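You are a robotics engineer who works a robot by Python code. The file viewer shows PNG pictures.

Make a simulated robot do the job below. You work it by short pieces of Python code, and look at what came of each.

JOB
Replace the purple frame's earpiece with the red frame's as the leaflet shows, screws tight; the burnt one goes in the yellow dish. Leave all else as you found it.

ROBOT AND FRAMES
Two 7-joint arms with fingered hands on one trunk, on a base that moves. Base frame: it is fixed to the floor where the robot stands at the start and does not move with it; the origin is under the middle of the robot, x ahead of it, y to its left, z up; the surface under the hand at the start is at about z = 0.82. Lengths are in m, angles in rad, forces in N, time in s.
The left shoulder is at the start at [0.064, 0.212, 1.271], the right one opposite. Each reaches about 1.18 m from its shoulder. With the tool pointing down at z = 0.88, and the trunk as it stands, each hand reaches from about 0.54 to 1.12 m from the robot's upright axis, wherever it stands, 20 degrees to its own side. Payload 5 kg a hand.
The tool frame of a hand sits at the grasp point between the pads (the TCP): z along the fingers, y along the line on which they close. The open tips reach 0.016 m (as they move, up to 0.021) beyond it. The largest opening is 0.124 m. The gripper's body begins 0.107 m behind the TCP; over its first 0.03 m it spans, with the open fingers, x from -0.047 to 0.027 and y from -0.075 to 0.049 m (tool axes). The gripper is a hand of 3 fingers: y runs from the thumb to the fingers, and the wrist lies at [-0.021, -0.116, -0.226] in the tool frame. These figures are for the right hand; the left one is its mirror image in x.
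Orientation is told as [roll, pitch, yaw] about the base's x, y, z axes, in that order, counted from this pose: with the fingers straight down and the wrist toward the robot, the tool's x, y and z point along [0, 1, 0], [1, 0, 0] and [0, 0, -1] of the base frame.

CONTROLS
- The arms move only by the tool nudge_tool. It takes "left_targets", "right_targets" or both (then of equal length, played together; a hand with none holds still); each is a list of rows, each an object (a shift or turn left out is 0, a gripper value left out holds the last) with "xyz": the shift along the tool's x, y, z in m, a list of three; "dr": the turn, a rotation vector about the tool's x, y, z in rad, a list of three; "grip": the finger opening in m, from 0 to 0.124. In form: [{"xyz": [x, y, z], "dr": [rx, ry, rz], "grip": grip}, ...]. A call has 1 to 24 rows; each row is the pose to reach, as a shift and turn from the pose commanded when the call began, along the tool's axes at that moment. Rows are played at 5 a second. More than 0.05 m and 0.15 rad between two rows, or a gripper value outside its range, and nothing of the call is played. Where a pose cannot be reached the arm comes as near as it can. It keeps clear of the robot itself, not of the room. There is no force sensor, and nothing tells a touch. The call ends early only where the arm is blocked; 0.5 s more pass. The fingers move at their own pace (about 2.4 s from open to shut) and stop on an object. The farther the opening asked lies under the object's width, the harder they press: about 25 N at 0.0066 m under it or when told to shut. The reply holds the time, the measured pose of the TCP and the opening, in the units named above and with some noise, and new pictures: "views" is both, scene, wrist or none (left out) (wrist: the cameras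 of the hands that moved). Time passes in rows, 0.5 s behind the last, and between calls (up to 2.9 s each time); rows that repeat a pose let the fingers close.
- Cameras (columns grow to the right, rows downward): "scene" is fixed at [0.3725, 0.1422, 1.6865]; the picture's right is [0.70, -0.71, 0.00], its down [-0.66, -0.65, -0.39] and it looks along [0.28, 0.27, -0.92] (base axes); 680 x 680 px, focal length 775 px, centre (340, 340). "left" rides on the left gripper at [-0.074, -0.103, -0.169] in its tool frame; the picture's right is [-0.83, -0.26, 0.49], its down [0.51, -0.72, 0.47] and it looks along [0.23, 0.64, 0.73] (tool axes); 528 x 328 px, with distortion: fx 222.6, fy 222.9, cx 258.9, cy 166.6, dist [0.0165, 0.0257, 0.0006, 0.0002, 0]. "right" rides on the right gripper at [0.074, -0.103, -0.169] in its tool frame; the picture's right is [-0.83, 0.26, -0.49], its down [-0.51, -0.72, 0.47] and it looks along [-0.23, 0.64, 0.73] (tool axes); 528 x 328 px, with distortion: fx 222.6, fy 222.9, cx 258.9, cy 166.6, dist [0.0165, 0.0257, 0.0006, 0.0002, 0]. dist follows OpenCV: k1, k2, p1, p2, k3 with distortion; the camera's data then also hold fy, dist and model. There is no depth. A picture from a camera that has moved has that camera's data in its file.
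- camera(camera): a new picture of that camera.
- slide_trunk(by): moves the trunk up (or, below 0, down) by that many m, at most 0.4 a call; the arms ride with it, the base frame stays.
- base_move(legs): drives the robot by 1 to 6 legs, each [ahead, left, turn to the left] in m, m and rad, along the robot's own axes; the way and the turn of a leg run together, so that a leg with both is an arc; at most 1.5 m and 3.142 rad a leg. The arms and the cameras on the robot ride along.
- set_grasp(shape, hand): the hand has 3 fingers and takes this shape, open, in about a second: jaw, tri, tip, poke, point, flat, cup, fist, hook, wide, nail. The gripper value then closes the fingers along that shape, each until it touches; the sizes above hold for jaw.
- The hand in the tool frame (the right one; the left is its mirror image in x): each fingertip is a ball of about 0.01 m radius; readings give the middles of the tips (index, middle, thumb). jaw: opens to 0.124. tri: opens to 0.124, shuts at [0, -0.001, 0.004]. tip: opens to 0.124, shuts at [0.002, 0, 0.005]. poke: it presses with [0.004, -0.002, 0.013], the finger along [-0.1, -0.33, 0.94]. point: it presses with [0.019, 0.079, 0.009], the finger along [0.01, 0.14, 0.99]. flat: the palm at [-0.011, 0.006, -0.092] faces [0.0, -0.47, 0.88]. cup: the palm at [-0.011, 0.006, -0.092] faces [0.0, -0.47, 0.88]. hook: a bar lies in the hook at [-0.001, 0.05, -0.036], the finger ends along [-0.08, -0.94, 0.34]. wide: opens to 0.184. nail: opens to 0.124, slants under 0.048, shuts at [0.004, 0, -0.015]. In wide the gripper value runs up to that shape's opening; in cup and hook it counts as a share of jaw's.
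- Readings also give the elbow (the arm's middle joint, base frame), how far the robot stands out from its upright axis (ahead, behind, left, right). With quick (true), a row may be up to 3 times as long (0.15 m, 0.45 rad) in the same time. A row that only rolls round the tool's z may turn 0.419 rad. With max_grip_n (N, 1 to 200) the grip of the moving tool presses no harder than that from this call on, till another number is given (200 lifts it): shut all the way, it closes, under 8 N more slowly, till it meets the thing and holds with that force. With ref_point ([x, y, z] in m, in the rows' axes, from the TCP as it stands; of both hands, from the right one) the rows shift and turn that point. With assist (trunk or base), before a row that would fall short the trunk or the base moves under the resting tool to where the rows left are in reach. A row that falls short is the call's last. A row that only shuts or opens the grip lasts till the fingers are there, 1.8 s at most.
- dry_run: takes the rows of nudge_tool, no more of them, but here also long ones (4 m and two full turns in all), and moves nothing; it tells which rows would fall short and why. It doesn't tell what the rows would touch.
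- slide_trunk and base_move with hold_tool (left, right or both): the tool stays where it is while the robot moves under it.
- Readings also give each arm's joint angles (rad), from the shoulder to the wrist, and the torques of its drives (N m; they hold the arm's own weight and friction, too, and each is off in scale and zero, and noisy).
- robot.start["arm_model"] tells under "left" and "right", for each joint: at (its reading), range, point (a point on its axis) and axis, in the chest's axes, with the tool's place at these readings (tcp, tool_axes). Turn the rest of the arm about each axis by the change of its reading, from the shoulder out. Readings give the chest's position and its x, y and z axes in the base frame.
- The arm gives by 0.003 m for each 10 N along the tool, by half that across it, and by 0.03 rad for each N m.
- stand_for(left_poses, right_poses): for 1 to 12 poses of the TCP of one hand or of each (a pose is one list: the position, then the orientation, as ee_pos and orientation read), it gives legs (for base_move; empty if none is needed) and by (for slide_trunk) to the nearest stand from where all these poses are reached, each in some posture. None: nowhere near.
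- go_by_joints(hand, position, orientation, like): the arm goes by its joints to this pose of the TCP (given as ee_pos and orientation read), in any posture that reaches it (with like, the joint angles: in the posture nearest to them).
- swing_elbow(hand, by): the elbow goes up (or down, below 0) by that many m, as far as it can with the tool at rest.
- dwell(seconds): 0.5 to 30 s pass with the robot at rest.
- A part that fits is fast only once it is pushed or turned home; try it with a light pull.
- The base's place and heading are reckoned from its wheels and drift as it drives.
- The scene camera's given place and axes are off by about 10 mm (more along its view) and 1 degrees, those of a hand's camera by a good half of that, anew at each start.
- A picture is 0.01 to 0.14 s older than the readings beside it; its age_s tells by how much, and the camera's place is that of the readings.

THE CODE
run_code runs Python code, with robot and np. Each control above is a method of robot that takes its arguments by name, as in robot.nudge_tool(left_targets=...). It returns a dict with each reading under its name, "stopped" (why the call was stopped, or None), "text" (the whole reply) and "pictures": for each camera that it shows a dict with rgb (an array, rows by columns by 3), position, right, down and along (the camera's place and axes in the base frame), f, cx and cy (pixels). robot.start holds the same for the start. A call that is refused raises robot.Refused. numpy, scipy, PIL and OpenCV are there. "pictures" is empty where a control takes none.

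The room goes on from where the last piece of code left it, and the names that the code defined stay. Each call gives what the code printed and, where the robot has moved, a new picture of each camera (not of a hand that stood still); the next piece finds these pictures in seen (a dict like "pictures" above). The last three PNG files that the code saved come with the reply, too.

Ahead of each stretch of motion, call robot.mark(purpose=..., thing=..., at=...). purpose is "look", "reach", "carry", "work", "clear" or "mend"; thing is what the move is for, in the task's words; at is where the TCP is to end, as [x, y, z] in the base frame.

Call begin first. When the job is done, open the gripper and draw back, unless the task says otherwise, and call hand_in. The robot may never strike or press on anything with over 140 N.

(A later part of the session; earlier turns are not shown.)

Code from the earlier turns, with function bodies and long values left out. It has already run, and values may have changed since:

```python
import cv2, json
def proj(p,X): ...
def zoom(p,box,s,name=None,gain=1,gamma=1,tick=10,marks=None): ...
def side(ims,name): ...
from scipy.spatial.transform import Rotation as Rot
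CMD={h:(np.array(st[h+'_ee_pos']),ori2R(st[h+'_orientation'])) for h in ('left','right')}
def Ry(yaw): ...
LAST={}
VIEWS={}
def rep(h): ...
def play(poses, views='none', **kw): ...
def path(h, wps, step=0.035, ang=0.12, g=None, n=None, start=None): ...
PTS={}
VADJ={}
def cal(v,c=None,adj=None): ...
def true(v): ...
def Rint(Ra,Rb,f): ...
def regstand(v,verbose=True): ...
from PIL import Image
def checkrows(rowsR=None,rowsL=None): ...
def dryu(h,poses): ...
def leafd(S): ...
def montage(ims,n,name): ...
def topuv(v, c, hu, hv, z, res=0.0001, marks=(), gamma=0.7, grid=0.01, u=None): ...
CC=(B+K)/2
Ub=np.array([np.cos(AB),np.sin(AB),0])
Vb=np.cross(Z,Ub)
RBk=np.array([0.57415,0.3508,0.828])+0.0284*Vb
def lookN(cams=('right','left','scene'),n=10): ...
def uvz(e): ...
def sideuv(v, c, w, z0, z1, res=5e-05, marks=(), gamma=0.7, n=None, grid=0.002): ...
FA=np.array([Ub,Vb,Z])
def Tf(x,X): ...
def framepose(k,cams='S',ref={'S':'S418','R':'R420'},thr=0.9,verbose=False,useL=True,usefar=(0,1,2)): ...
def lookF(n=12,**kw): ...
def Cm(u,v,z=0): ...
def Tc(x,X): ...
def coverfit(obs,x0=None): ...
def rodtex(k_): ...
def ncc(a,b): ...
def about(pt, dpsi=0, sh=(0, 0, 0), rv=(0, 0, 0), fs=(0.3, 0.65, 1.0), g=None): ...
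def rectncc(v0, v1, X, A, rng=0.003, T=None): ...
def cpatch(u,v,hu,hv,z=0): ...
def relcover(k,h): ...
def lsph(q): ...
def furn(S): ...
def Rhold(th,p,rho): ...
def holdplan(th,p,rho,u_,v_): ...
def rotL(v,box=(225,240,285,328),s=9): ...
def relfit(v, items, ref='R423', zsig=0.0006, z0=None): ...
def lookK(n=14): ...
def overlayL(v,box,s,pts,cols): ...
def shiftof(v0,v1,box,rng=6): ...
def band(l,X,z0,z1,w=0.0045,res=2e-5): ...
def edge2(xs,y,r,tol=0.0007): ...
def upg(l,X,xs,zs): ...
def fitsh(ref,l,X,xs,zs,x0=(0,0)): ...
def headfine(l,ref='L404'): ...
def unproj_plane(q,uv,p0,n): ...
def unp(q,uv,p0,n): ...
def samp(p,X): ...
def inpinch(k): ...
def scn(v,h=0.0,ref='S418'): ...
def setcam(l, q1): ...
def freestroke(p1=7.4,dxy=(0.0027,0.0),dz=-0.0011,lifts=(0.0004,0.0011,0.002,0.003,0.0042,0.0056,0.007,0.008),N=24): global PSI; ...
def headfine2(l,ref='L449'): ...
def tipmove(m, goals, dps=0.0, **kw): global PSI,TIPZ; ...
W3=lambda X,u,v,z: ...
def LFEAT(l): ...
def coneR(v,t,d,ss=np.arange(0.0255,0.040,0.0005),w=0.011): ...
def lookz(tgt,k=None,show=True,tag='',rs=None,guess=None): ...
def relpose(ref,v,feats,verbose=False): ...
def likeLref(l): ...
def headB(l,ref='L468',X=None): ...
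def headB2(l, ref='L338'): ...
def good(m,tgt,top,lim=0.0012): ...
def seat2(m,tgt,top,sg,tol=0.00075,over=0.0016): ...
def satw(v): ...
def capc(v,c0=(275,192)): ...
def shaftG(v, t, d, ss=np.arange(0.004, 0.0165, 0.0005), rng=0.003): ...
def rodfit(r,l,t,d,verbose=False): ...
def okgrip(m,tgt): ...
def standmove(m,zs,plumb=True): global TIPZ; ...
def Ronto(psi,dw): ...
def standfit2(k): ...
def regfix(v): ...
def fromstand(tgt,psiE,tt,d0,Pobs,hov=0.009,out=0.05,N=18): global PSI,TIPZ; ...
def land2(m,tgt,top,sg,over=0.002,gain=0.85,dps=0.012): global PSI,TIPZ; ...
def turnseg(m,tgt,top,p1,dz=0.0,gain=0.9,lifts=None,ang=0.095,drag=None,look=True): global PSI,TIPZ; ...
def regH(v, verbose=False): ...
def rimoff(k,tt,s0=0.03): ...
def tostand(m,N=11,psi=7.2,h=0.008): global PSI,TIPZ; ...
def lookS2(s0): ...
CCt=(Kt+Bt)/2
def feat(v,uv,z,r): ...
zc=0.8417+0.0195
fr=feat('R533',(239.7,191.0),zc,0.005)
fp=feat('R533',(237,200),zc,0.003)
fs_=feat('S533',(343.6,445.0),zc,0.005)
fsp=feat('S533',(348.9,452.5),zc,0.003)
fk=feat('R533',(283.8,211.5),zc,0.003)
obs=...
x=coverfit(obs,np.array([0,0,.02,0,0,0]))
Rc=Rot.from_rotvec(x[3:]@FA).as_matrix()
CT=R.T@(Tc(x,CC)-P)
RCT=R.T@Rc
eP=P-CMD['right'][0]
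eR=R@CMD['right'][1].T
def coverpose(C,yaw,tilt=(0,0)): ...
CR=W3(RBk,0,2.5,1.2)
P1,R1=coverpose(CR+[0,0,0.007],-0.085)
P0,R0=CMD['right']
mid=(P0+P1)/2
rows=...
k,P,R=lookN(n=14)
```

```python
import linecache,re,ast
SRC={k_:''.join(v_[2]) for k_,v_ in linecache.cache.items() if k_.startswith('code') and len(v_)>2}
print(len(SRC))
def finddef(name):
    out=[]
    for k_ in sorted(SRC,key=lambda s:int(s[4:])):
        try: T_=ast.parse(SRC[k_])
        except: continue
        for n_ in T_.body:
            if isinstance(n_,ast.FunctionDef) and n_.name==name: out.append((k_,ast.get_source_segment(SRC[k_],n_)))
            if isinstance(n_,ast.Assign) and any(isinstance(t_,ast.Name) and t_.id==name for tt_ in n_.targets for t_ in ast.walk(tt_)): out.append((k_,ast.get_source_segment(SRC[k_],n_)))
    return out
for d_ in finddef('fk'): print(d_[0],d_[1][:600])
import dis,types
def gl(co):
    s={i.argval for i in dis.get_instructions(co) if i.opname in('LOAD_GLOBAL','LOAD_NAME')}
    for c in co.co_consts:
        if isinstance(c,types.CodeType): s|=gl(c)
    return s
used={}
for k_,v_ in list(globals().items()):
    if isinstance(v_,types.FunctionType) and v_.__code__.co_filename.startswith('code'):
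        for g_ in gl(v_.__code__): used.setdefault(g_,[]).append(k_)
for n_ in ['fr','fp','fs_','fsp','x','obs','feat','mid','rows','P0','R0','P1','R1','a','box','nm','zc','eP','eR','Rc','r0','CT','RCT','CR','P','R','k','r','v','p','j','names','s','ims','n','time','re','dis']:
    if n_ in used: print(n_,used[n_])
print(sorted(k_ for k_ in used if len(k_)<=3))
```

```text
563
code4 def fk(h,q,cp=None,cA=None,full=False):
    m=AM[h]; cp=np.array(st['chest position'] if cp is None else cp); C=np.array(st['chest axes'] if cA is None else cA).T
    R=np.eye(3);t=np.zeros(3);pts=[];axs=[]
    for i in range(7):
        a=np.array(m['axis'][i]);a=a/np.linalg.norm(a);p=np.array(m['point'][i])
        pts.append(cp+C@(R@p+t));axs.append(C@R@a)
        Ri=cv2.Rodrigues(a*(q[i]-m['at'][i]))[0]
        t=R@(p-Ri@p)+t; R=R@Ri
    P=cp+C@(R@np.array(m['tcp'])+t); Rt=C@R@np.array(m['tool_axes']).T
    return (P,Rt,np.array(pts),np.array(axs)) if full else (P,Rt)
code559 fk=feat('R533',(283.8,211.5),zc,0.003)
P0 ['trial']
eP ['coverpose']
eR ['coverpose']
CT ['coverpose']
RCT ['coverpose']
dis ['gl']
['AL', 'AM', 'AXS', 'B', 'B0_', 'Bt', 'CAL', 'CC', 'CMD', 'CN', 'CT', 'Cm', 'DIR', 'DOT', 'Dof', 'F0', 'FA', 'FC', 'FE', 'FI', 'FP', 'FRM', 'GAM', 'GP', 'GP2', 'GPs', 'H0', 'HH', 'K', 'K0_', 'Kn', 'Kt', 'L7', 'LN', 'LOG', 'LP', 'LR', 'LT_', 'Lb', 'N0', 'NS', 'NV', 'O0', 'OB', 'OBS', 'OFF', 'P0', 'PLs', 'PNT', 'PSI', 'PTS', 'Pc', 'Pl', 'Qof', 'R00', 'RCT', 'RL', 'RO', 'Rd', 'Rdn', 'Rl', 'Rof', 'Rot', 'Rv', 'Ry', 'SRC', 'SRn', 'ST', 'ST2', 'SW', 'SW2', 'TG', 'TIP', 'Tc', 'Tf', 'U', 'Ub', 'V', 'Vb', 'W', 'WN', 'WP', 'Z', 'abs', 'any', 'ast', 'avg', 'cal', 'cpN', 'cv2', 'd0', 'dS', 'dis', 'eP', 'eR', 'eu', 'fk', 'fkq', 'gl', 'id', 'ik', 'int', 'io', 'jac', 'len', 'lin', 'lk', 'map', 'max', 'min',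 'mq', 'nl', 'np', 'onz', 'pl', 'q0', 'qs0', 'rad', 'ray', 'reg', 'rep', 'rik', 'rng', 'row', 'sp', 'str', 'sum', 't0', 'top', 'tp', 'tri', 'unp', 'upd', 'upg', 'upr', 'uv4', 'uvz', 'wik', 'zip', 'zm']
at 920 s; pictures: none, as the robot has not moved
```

```python
exec(finddef('fk')[0][1])
k,P,R=lookN(n=14); VADJ['L%d'%k]=VADJ['L422'].copy(); regstand('L%d'%k)
print('cover-target',uvz(P+R@CT-CR),np.round(FA@Rot.from_matrix(R@RCT).as_rotvec(),3),LAST['right_finger_gap'])
side([zoom(VIEWS['R%d'%k],(205,160,305,250),7,gamma=.7),zoom(VIEWS['S%d'%k],(275,335,365,425),7,gamma=.7)],'a.png')
Image.fromarray(sideuv('L%d'%k,RBk,0.045,-0.012,0.022,res=8e-5,grid=0.004)).save('c.png')
Image.fromarray(topuv('S%d'%k,CCt-0.005*Vb,0.042,0.026,0.8395,res=8e-5,u=Ub,grid=0.005)).save('b.png')
```

```text
R535 ['hole1', 'sp4', 'sp6'] n 3 rms 0.07 [-1.2  1.7 -2.3 -0.  -0.1  0.2]
535 true-cmd [-0.3  0.3 -2. ] rot [ 3.  4. -0.]
L535 19 rms 0.79 [-0.1  1.3  1.4  0.  -0.3  0.2]
cover-target [-0.41  1.58  7.26] [ 0.002 -0.002 -0.083] 0.0057
at 920 s; pictures: a.png, c.png, b.png
```

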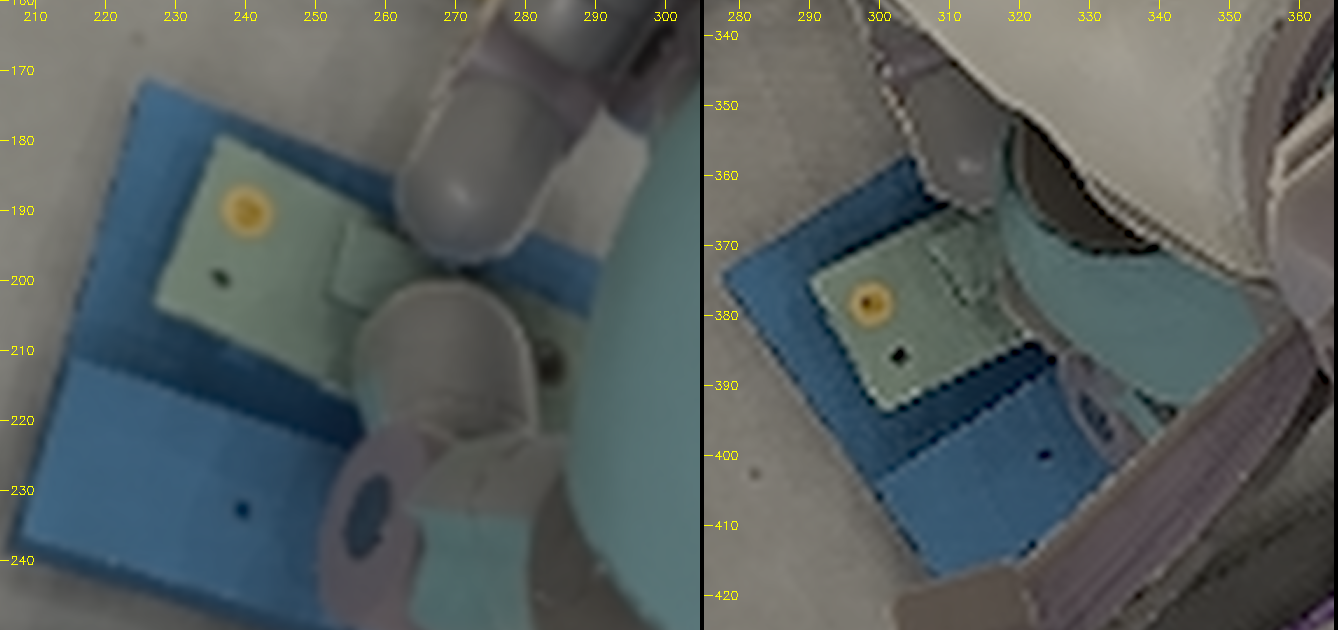

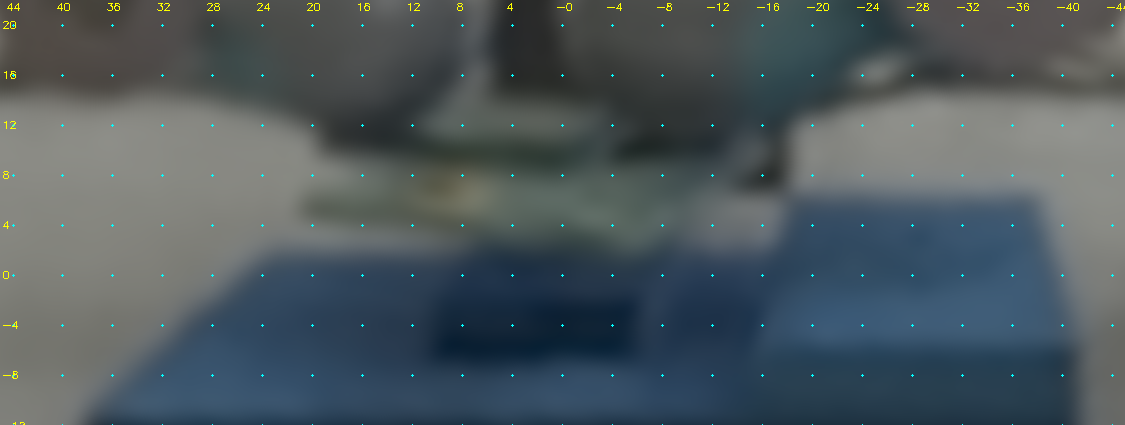

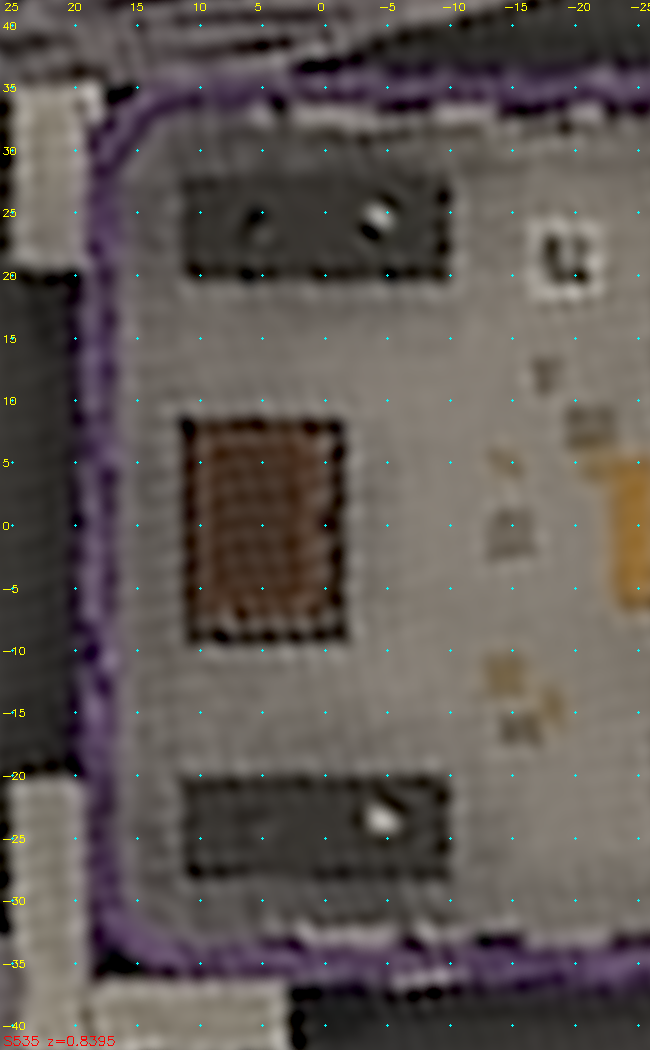

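```python
zc=0.8365
o1=feat('R535',(240.3,190.2),zc,0.005); o2=feat('R535',(236.6,199.8),zc,0.003); o3=feat('R535',(283.5,212.3),zc,0.003); o4=feat('S535',(299,378.3),zc,0.005); o5=feat('S535',(302.8,385.8),zc,0.003); print(o1,o2,o3,o4,o5)
side([zoom(VIEWS['R535'],(222,172,292,225),10,gamma=.7),zoom(VIEWS['L535'],(285,218,345,262),12,gamma=.7)],'a.png')
side([zoom(VIEWS['R535'],(175,280,305,328),10,gamma=.55)],'b.png')
Image.fromarray(topuv('R535',CCt-0.005*Vb,0.042,0.026,0.8405,res=8e-5,u=Ub,grid=0.005,gamma=.55)).save('c.png')
```

```text
[240.3328 190.2182] [236.5211 199.737 ] [283.511  212.5711] [298.8302 378.3954] [302.8671 385.9248]
at 920 s; pictures: a.png, b.png, c.png
```

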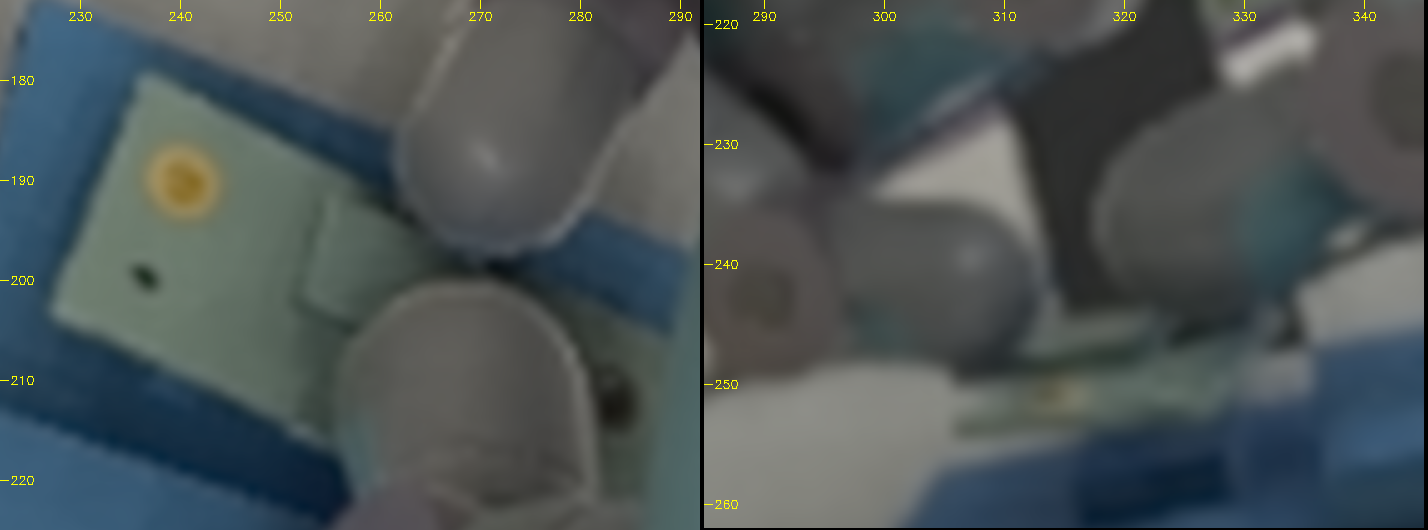

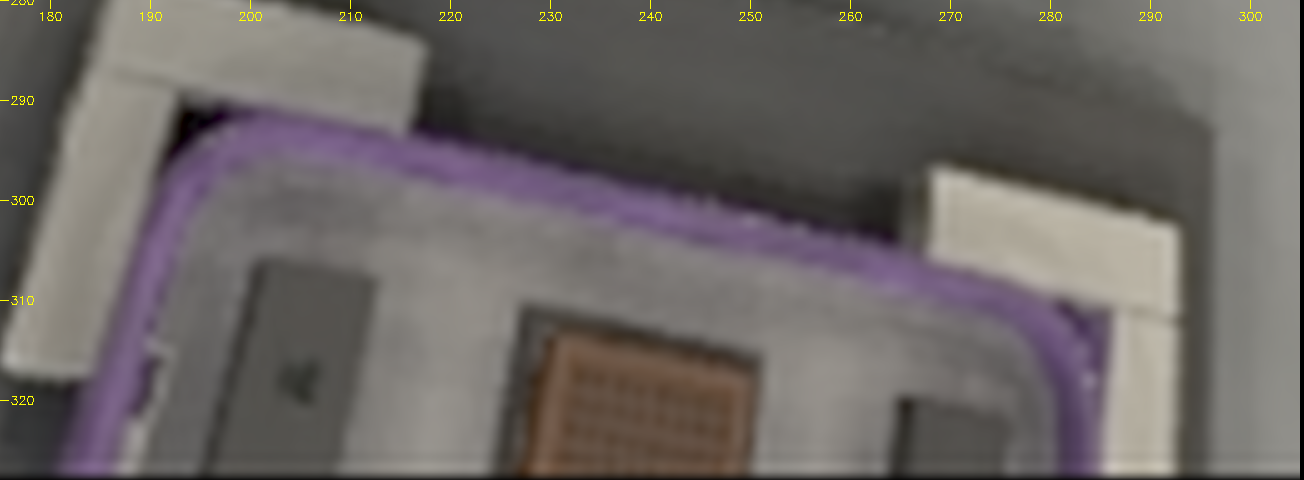

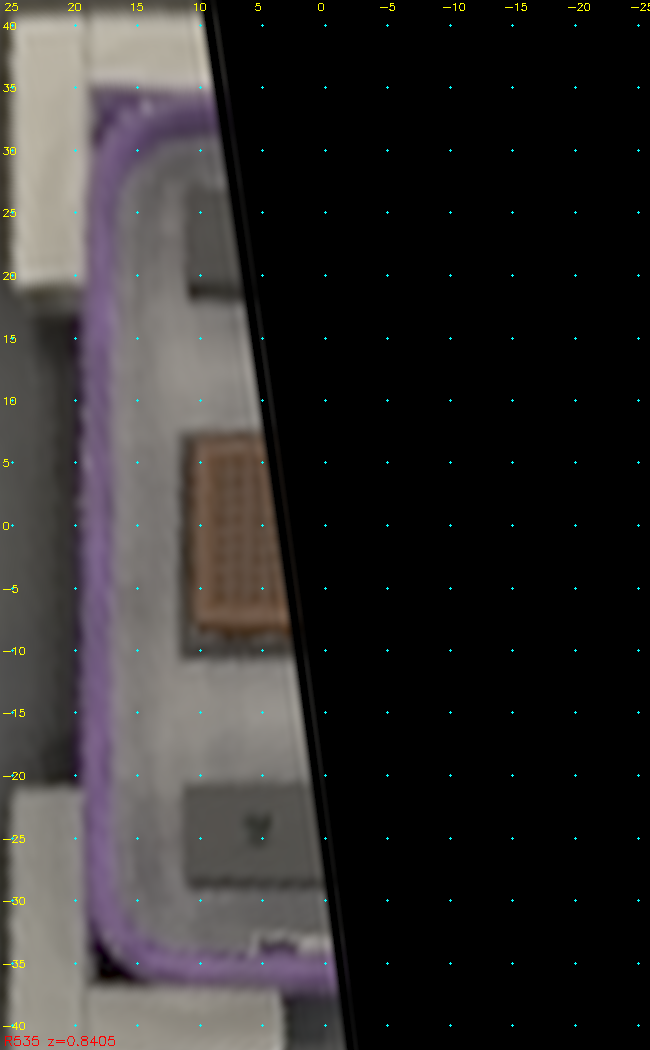

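```python
VADJ['L535']=VADJ['L533'].copy()
obs=[('R535',(-24,0,0),o1,1),('R535',(-24,-10,0),o2,1),('R535',(24,0,0),o3,0.6),('R535',(-31,9.4,0),(236.2,178.8),.4),('R535',(-31,-16.7,0),(226.8,203.8),.4),('S535',(-24,0,0),o4,1),('S535',(-24,-10,0),o5,1),('L535',(-24,0,0),(314.5,251.0),.6),('L535',(-31,9.4,0),(305.5,253.3),.4),('L535',(-31,-16.7,0),(329.5,251.8),.4)]
xc=coverfit(obs,np.r_[FA@(CR-CC),0,0,-.08])
P,R=true('R535'); Rc=Rot.from_rotvec(xc[3:]@FA).as_matrix()
print('cover-target',uvz(Tc(xc,CC)-CR)); print('cover centre in tool',np.round(R.T@(Tc(xc,CC)-P)*1e3,2),'axes',np.round(R.T@Rc@FA.T,3))
for nm,p_ in dict(ringB=(-24,0,0),ringK=(24,0,0),c1=(-31,9.4,-1.2),c2=(-31,-16.7,-1.2),c3=(31,9.4,-1.2),c4=(31,-16.7,-1.2)).items(): print(nm,uvz(Tc(xc,Cm(*p_))-RBk))
```

```text
cover [ 4.5 96.4 -4.8] [ 0.124 -0.004 -0.118] [-0.1, 0.2, 0.0, 0.1, 0.0, -0.2, 0.4, -0.0, 0.0, -0.3, 0.1, 0.2, 0.0, 0.2, -0.2, 0.2, -0.1, -0.2, -0.7, -0.1]
cover-target [-0.55  1.3   7.69]
cover centre in tool [ 5.78 -1.4  -8.29] axes [[-0.998  0.026  0.064]
 [ 0.018  0.993 -0.115]
 [-0.067 -0.113 -0.991]]
ringB [-24.39   6.61   8.96]
ringK [23.28  0.98  8.81]
c1 [-30.23  16.84   8.95]
c2 [-33.27  -8.88   5.72]
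c3 [31.35  9.57  8.77]
c4 [ 28.3  -16.15   5.53]
at 920 s; pictures: none, as the robot has not moved
```

```python
CT=R.T@(Tc(xc,CC)-P); RCT=R.T@Rc
rows=about(CT,0,(0.5,-0.8,-7.4),rv=(-0.06,0,0),fs=(0.2,0.45,0.7,0.88,1.0))
robot.mark(purpose='carry',thing='green cover',at=[float(v) for v in rows[-1][0]])
play({'right':rows}); rep('right')
k,P,R=lookN(n=14); VADJ['L%d'%k]=VADJ['L533'].copy()
print('cover-target',uvz(P+R@CT-CR),np.round(FA@Rot.from_matrix(R@RCT).as_rotvec(),3),LAST['right_finger_gap'],LAST['right_fingertips'])
side([zoom(VIEWS['R%d'%k],(222,172,292,225),10,gamma=.7),zoom(VIEWS['L%d'%k],(285,224,345,268),12,gamma=.7)],'a.png')
Image.fromarray(sideuv('L%d'%k,RBk-0.024*Ub,0.035,-0.012,0.018,res=6e-5,grid=0.002)).save('c.png')
```

```text
right t 921.3 pos [0.5862 0.3789 0.8246] ori [0.063, 0.049, 1.249] err mm [ 0.7 -1.7  1.8] rot mrad [4. 5. 1.] gap 0.0066 elbow [0.4888, -0.133, 1.2018] 
   q [1.902, -0.021, -1.904, 1.365, -1.681, 0.632, -2.906] tau [42.37, -0.48, 17.14, -1.55, 0.22, -0.38, 0.19] stopped None
R536 ['sp4', 'sp6'] n 2 rms 0.07 [-0.7  1.  -1.6 -0.1  0.   0.1]
536 true-cmd [ 0.3 -0.6 -0.2] rot [ 3.  4. -1.]
cover-target [ 0.75 -0.22  2.03] [ 0.065 -0.007 -0.117] 0.0066 [[0.0069, 0.0125, -0.0149], [-0.0122, -0.0038, -0.0693], [0.0028, -0.0146, -0.0164]]
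at 922 s; pictures: scene, right, a.png, c.png
```

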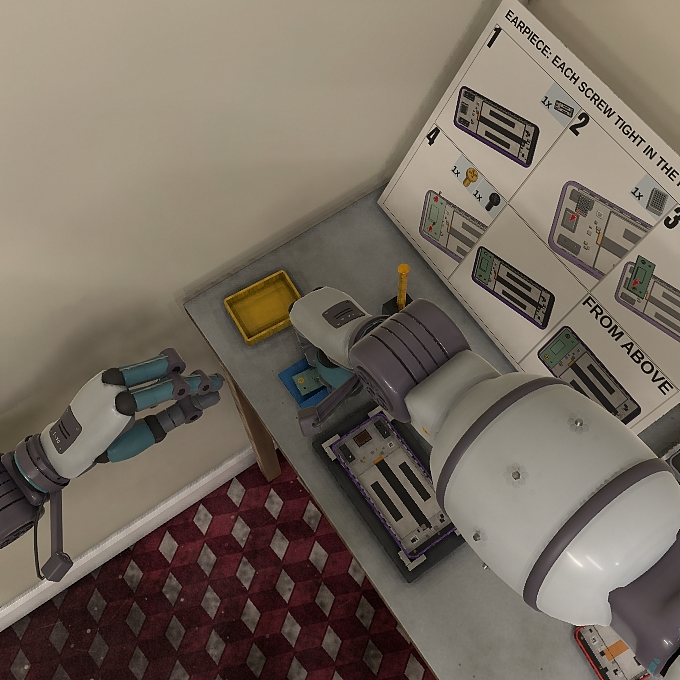

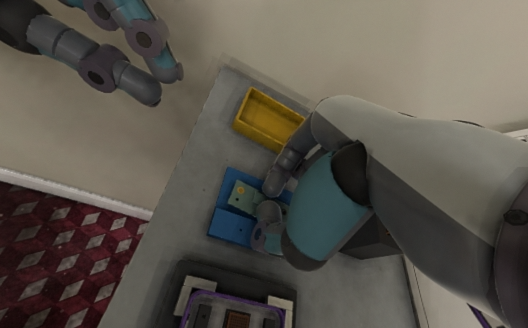

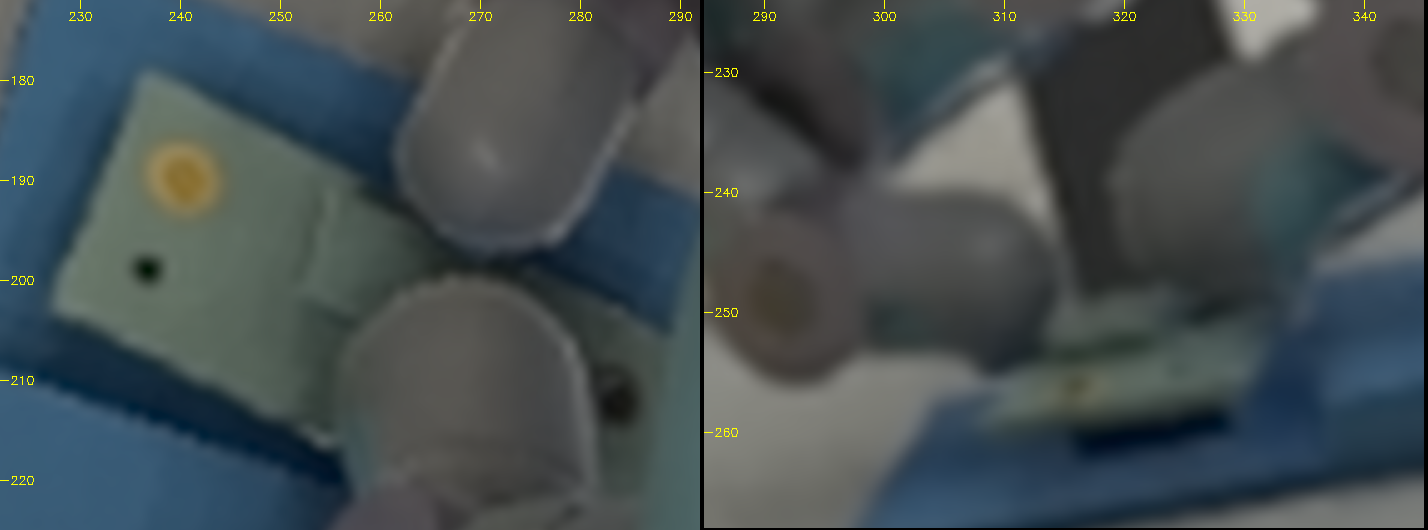

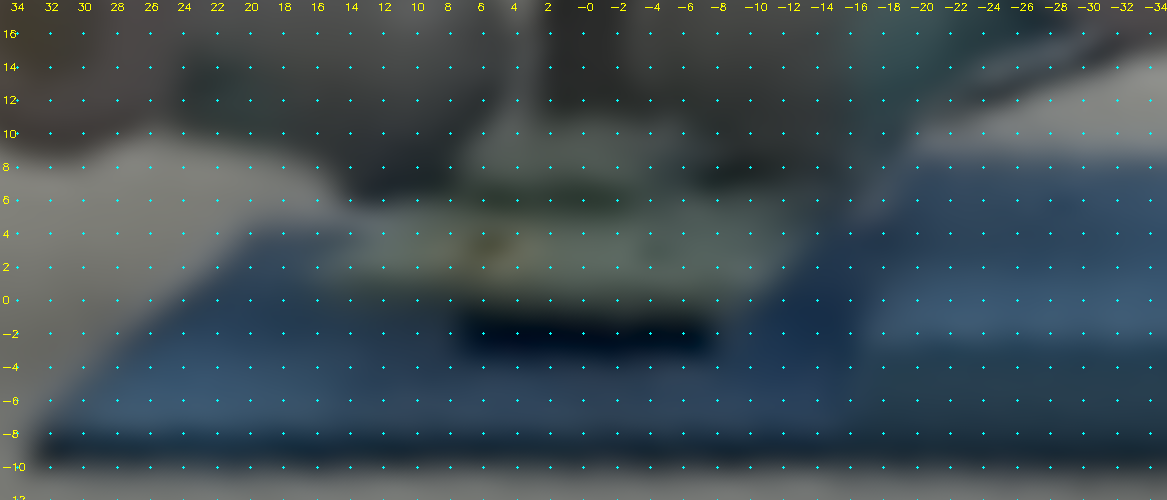

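```python
ims=[topuv('S536',CCt,0.016,0.014,0.8395,res=4e-5,u=Ub,grid=0.002),topuv('R536',CCt,0.016,0.014,0.8395,res=4e-5,u=Ub,grid=0.002)]
side(ims,'a.png')
Image.fromarray(sideuv('L536',CCt,0.030,-0.012,0.008,res=5e-5,grid=0.002)).save('c.png')
side([zoom(VIEWS['R536'],(215,300,265,328),20,gamma=.55)],'b.png')
for v in('S536','R536','L536'): q=cal(v); d_=CCt-q['position']; print(v,uvz(d_),np.round(uvz(d_)/abs(d_[2]*1e3),3))
```

```text
S536 [ 156.79  177.11 -837.92] [ 0.187  0.211 -1.   ]
R536 [  67.96   -1.73 -168.52] [ 0.403 -0.01  -1.   ]
L536 [309.62 -66.41 -33.11] [ 9.352 -2.006 -1.   ]
at 922 s; pictures: a.png, c.png, b.png
```

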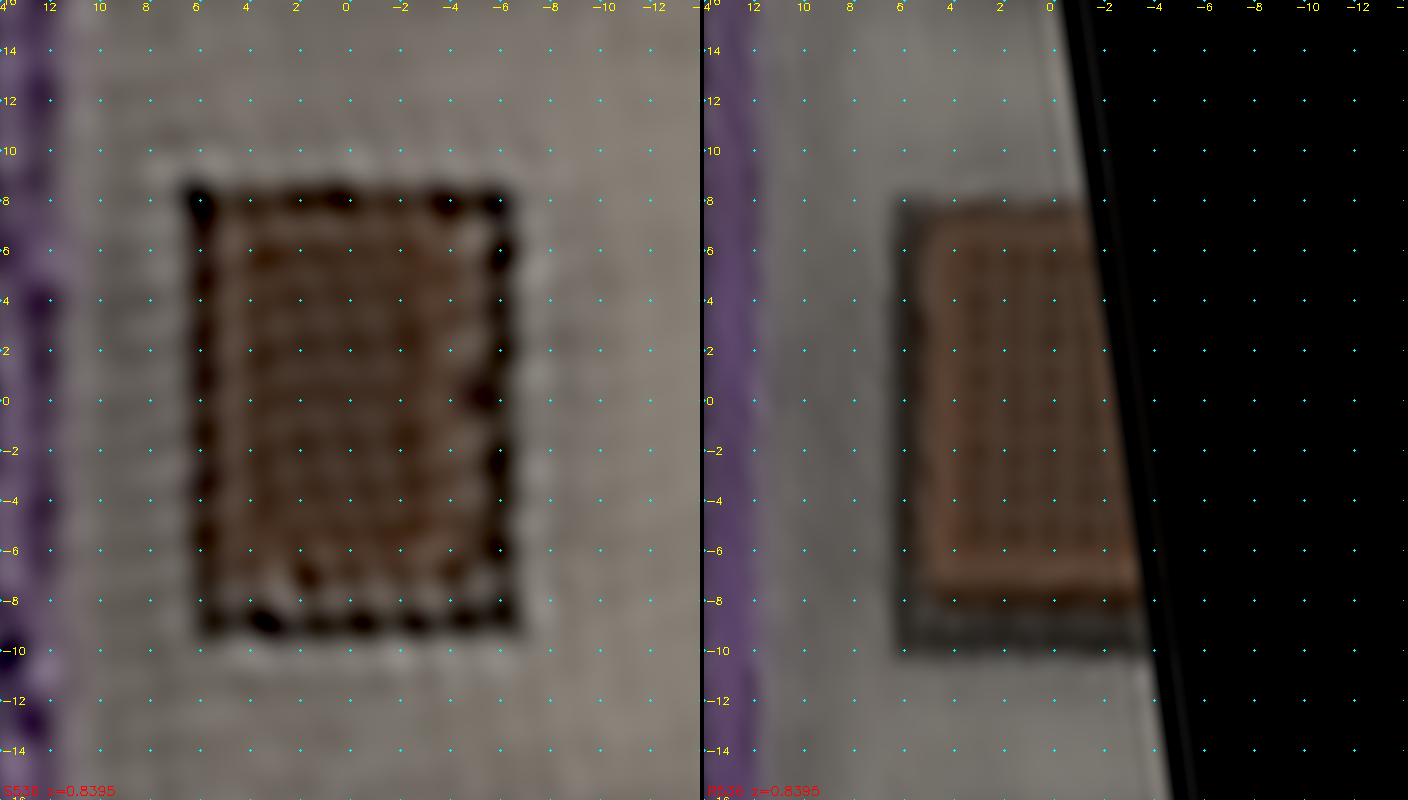

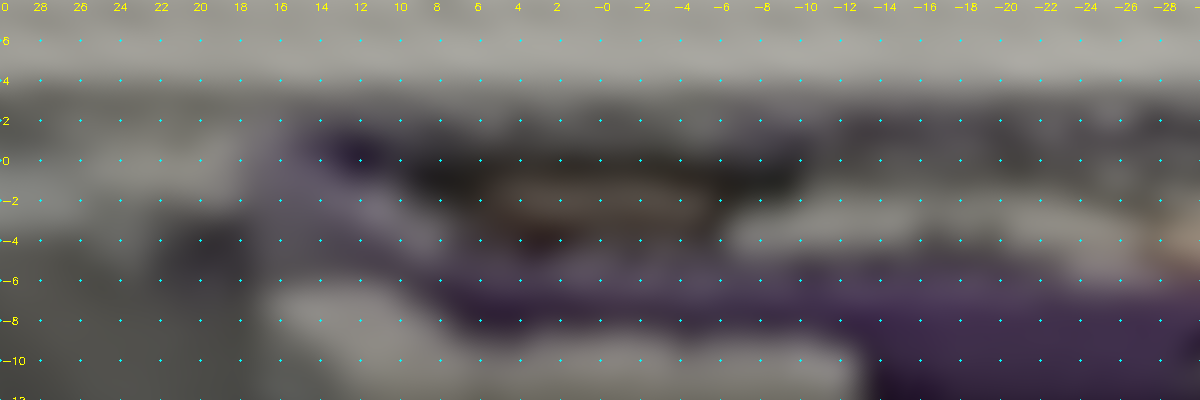

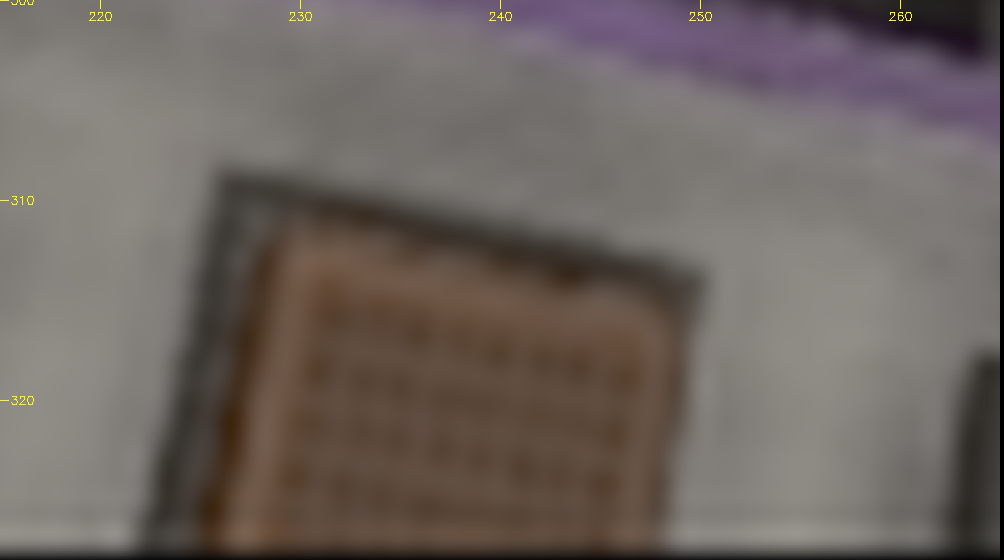

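```python
def prof(j,res=8e-5,y0=-0.045,y1=0.05,z0=-0.035,z1=0.004,gamma=.7):
    l='L%d'%j; 
    if l not in VADJ: VADJ[l]=VADJ['L533'].copy()
    P,R=true('R%d'%j); q=cal(l); ys=np.arange(y1,y0,-res); zs=np.arange(z0,z1,res); X=P+0.004*R[:,0]+ys[None,:,None]*R[:,1]+zs[:,None,None]*R[:,2]; uv=proj(q,X).astype(np.float32)
    im=cv2.remap(VIEWS[l]['fl'].astype(np.float32),uv[...,0],uv[...,1],cv2.INTER_LANCZOS4); im=np.ascontiguousarray((np.clip(im/255,0,1)**gamma*255).astype(np.uint8))
    for y in np.arange(-0.04,0.051,0.005):
        cv2.putText(im,'%d'%round(y*1e3),(int((y1-y)/res)-6,10),0,.35,(255,255,0),1)
        for z in np.arange(-0.03,0.003,0.005): cv2.circle(im,(int(round((y1-y)/res)),int(round((z-z0)/res))),1,(0,255,255),-1)
    for z in np.arange(-0.03,0.003,0.005): cv2.putText(im,'%d'%round(z*1e3),(2,int((z-z0)/res)+4),0,.35,(255,255,0),1)
    for i in(0,2):
        t_=VIEWS['R%d'%j]['tips'][i]; cv2.circle(im,(int((y1-t_[1])/res),int((t_[2]-z0)/res)),int(0.009/res),(255,0,0),1)
    cv2.putText(im,l+' gap %s'%VIEWS['R%d'%j]['log']['right_finger_gap'],(5,im.shape[0]-5),0,.5,(255,0,0),1); return im
print([j for j in range(405,537) if 'L%d'%j in VIEWS and 'R%d'%j in VIEWS and VIEWS['R%d'%j]['tips'][0][2]<-0.012])
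montage([prof(j) for j in (420,528,533)],1,'a.png')
```

```text
[420, 421, 422, 423, 424, 425, 426, 427, 428, 429, 430, 431, 432, 433, 434, 435, 436, 437, 438, 439, 440, 441, 442, 443, 444, 445, 528, 529, 530, 531, 532, 533, 535, 536]
at 922 s; pictures: a.png
```

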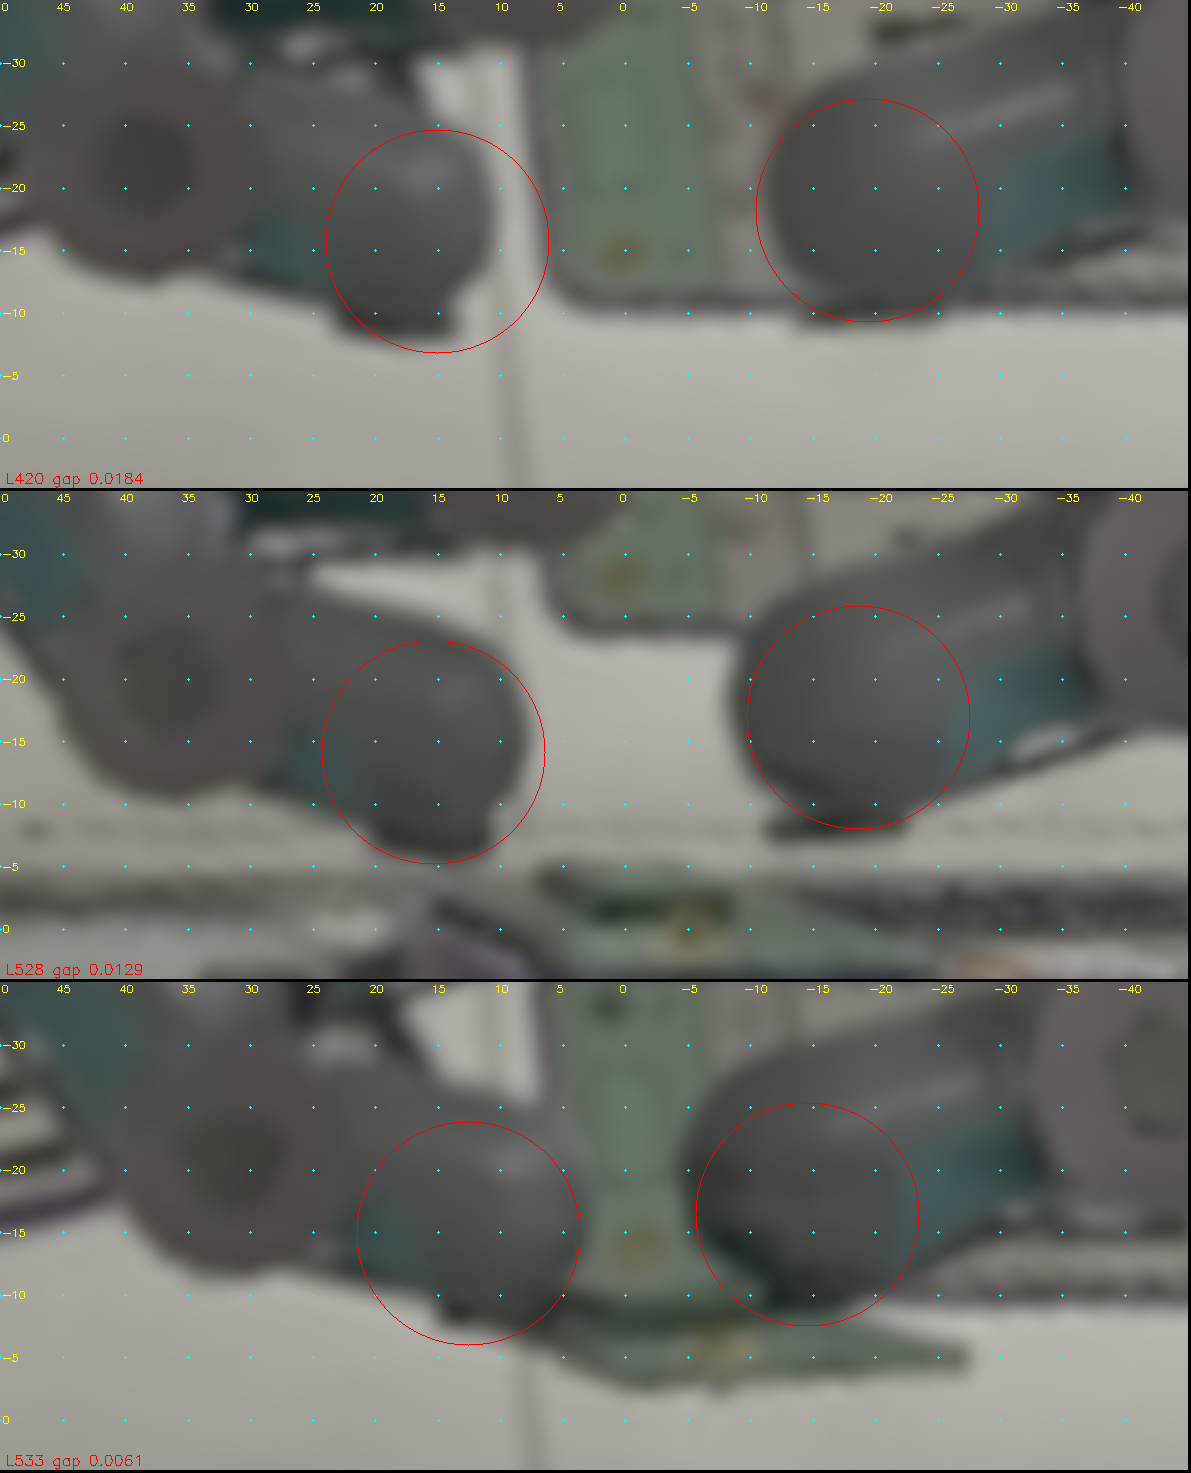

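```python
ET=np.r_[CCt[:2],0.8395]                       # top centre of the earpiece in the purple frame
NE=np.array([0.0050,-0.0012,-0.0066])          # middle between the nail tips (undersides) in the tool
def earpose(X,psi,tilt,bias,Uax=None):
    Uax=Ub if Uax is None else Uax; Rw=Rot.from_rotvec(tilt*Uax).as_matrix()@Ry(psi); Rc_=eR.T@Rw; return X-Rw@NE-bias,Rc_
ra=about(CT,0,(0,0,-1.1),fs=(1.0,))[0]
robot.mark(purpose='clear',thing='green cover',at=[float(v) for v in ra[0]+[0,0,0.012]])
play({'right':[ra,(ra[0],ra[1],0.009),(ra[0],ra[1],0.009),(ra[0]+[0,0,0.003],ra[1],0.009),(ra[0]+[0,0,0.008],ra[1],0.009),(ra[0]+[0,0,0.014],ra[1],0.009)]}); rep('right')
k,P,R=lookN(n=14); VADJ['L%d'%k]=VADJ['L533'].copy(); print(LAST['right_fingertips'])
side([zoom(VIEWS['R%d'%k],(215,172,292,235),9,gamma=.7),zoom(VIEWS['L%d'%k],(285,218,345,268),11,gamma=.7)],'a.png')
P1,R1=earpose(ET+[0,0,0.007],7.63,0.13,np.array([0.0002,-0.0015,-0.0016])); P0,R0_1=CMD['right']
rowsE=path('right',[(P0+[0,0,0.014]+0.15*np.r_[(P1-P0)[:2],0],Rint(R0_1,R1,.15)),(P1+[0,0,0.012]-0.25*np.r_[(P1-P0)[:2],0],Rint(R0_1,R1,.8)),(P1,R1)],step=0.016,ang=0.06)
print(len(rowsE),P1); checkrows(rowsR=[(a,b) for a,b,_ in rowsE]); print(dryu('right',rowsE))
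```

```text
right t 923.3 pos [0.587  0.3778 0.8351] ori [0.063, 0.049, 1.247] err mm [ 1.5 -2.8 -0.6] rot mrad [ 4.  5. -1.] gap 0.0091 elbow [0.4884, -0.1372, 1.2099] 
   q [1.916, -0.016, -1.895, 1.379, -1.677, 0.642, -2.901] tau [43.15, -1.0, 18.0, -1.5, 0.39, -1.06, 0.38] stopped None
R537 ['hole1', 'sp4', 'sp6'] n 3 rms 0.08 [-0.1  1.6 -2.5 -0.3 -0.1  0.4]
537 true-cmd [ 0.7 -0.6 -3.1] rot [ 3.  4. -1.]
[[0.0059, 0.014, -0.0146], [-0.0133, -0.0048, -0.0587], [0.0028, -0.0146, -0.0164]]
8 [0.5619 0.291  0.8417]
hands 0.101 room R [0.102 0.286 0.018] L [0.027 0.585 0.071] err 0.000 0.000 end R [ 1.97  0.22 -1.99  1.69 -1.95  0.4  -2.77  1.23] L [-0.26  0.63  0.26  2.06  0.43  0.42  0.47  0.95]
every row is in reach
at 923 s; pictures: scene, right, a.png
```

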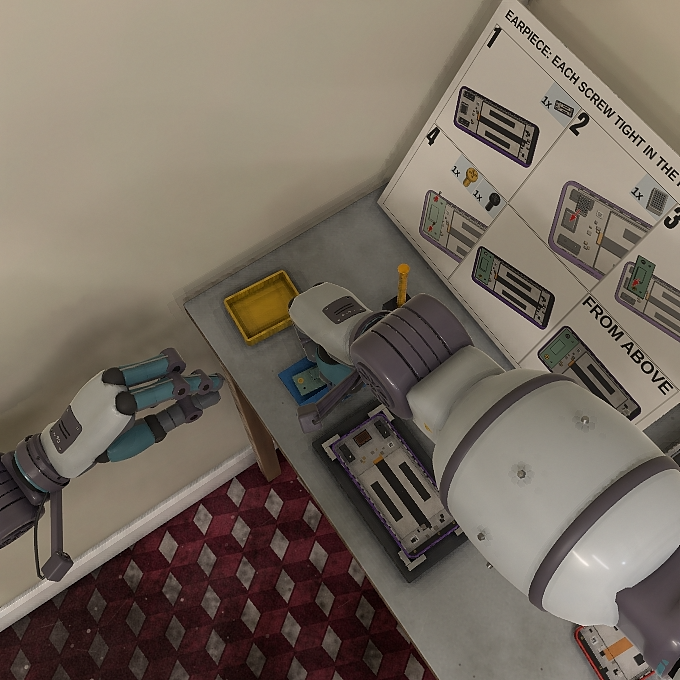

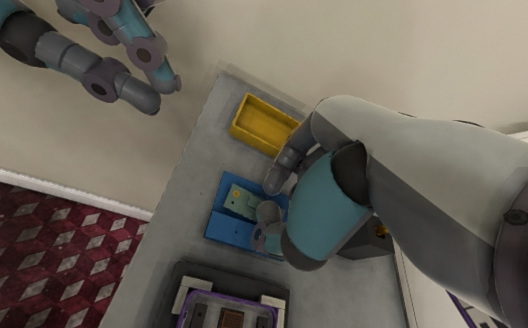

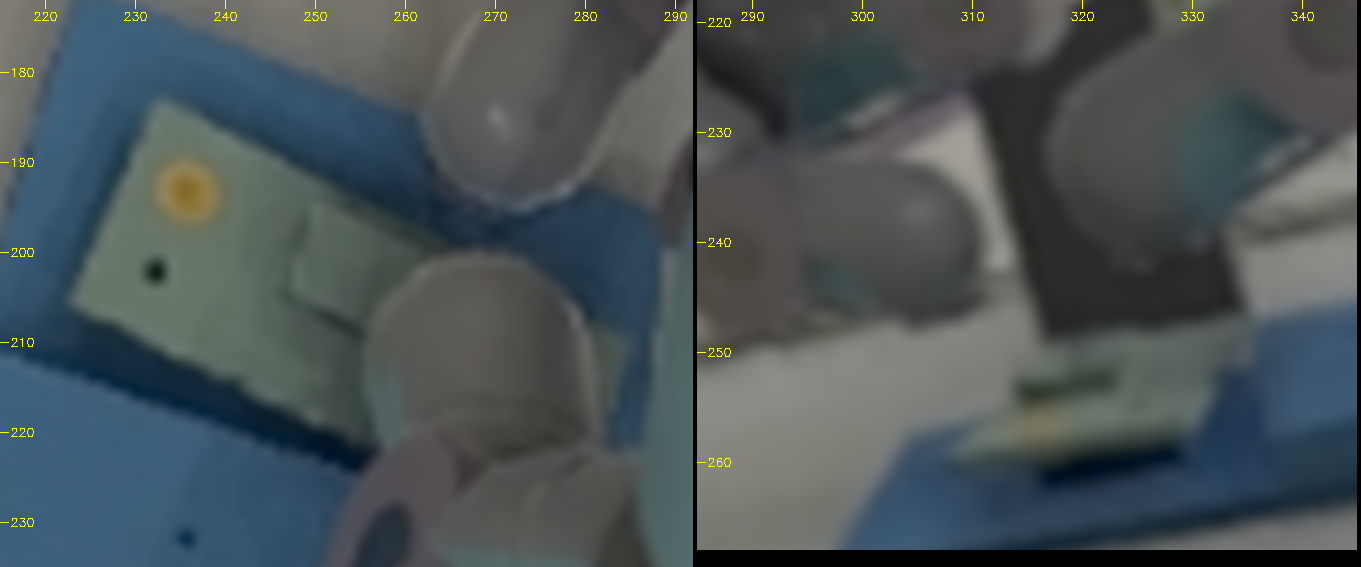

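```python
robot.mark(purpose='reach',thing='burnt earpiece',at=[float(v) for v in P1])
rowsE=path('right',[(P0+[0,0,0.014]+0.15*np.r_[(P1-P0)[:2],0],Rint(R0_1,R1,.15)),(P1+[0,0,0.012]-0.25*np.r_[(P1-P0)[:2],0],Rint(R0_1,R1,.8)),(P1,R1)],step=0.016,ang=0.06,n=9,g=0.009)
play({'right':rowsE}); rep('right')
PTS['pinb']=W3(CCt,-24,-10,-0.2); 
k,P,R=lookN(n=14); VADJ['L%d'%k]=VADJ['L422'].copy(); regstand('L%d'%k); print(LAST['right_fingertips'],'nails-earpiece top',uvz(P+R@NE-ET))
side([zoom(VIEWS['R%d'%k],(215,172,302,242),8,gamma=.7),zoom(VIEWS['S%d'%k],(330,410,390,470),9,gamma=.7)],'a.png')
Image.fromarray(sideuv('L%d'%k,ET,0.032,-0.008,0.02,res=5e-5,grid=0.002)).save('c.png')
Image.fromarray(topuv('S%d'%k,RBk,0.042,0.03,0.8292,res=1e-4,u=Ub,grid=0.005)).save('b.png')
```

```text
right t 925.6 pos [0.5647 0.2895 0.8424] ori [0.003, -0.133, 1.351] err mm [ 2.8 -1.5  0.7] rot mrad [4. 4. 2.] gap 0.0091 elbow [0.4822, -0.2625, 1.215] 
   q [1.918, 0.246, -1.929, 1.686, -1.923, 0.442, -2.845] tau [42.31, 0.18, 19.19, 0.01, 0.19, -1.25, 0.18] stopped None
R538 ['hole1', 'sp4', 'pinb'] n 3 rms 0.19 [-1.1  1.  -1.8 -0.6  0.2  0.9]
538 true-cmd [ 0.9 -0.9 -1.6] rot [4. 5. 2.]
L538 44 rms 0.46 [ 0.1  1.   1.   0.1 -0.1  0.3]
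[[0.0059, 0.014, -0.0146], [-0.0127, -0.0044, -0.0574], [0.0028, -0.0146, -0.0164]] nails-earpiece top [0.55 0.66 6.94]
at 926 s; pictures: scene, right, a.png, c.png, b.png
```

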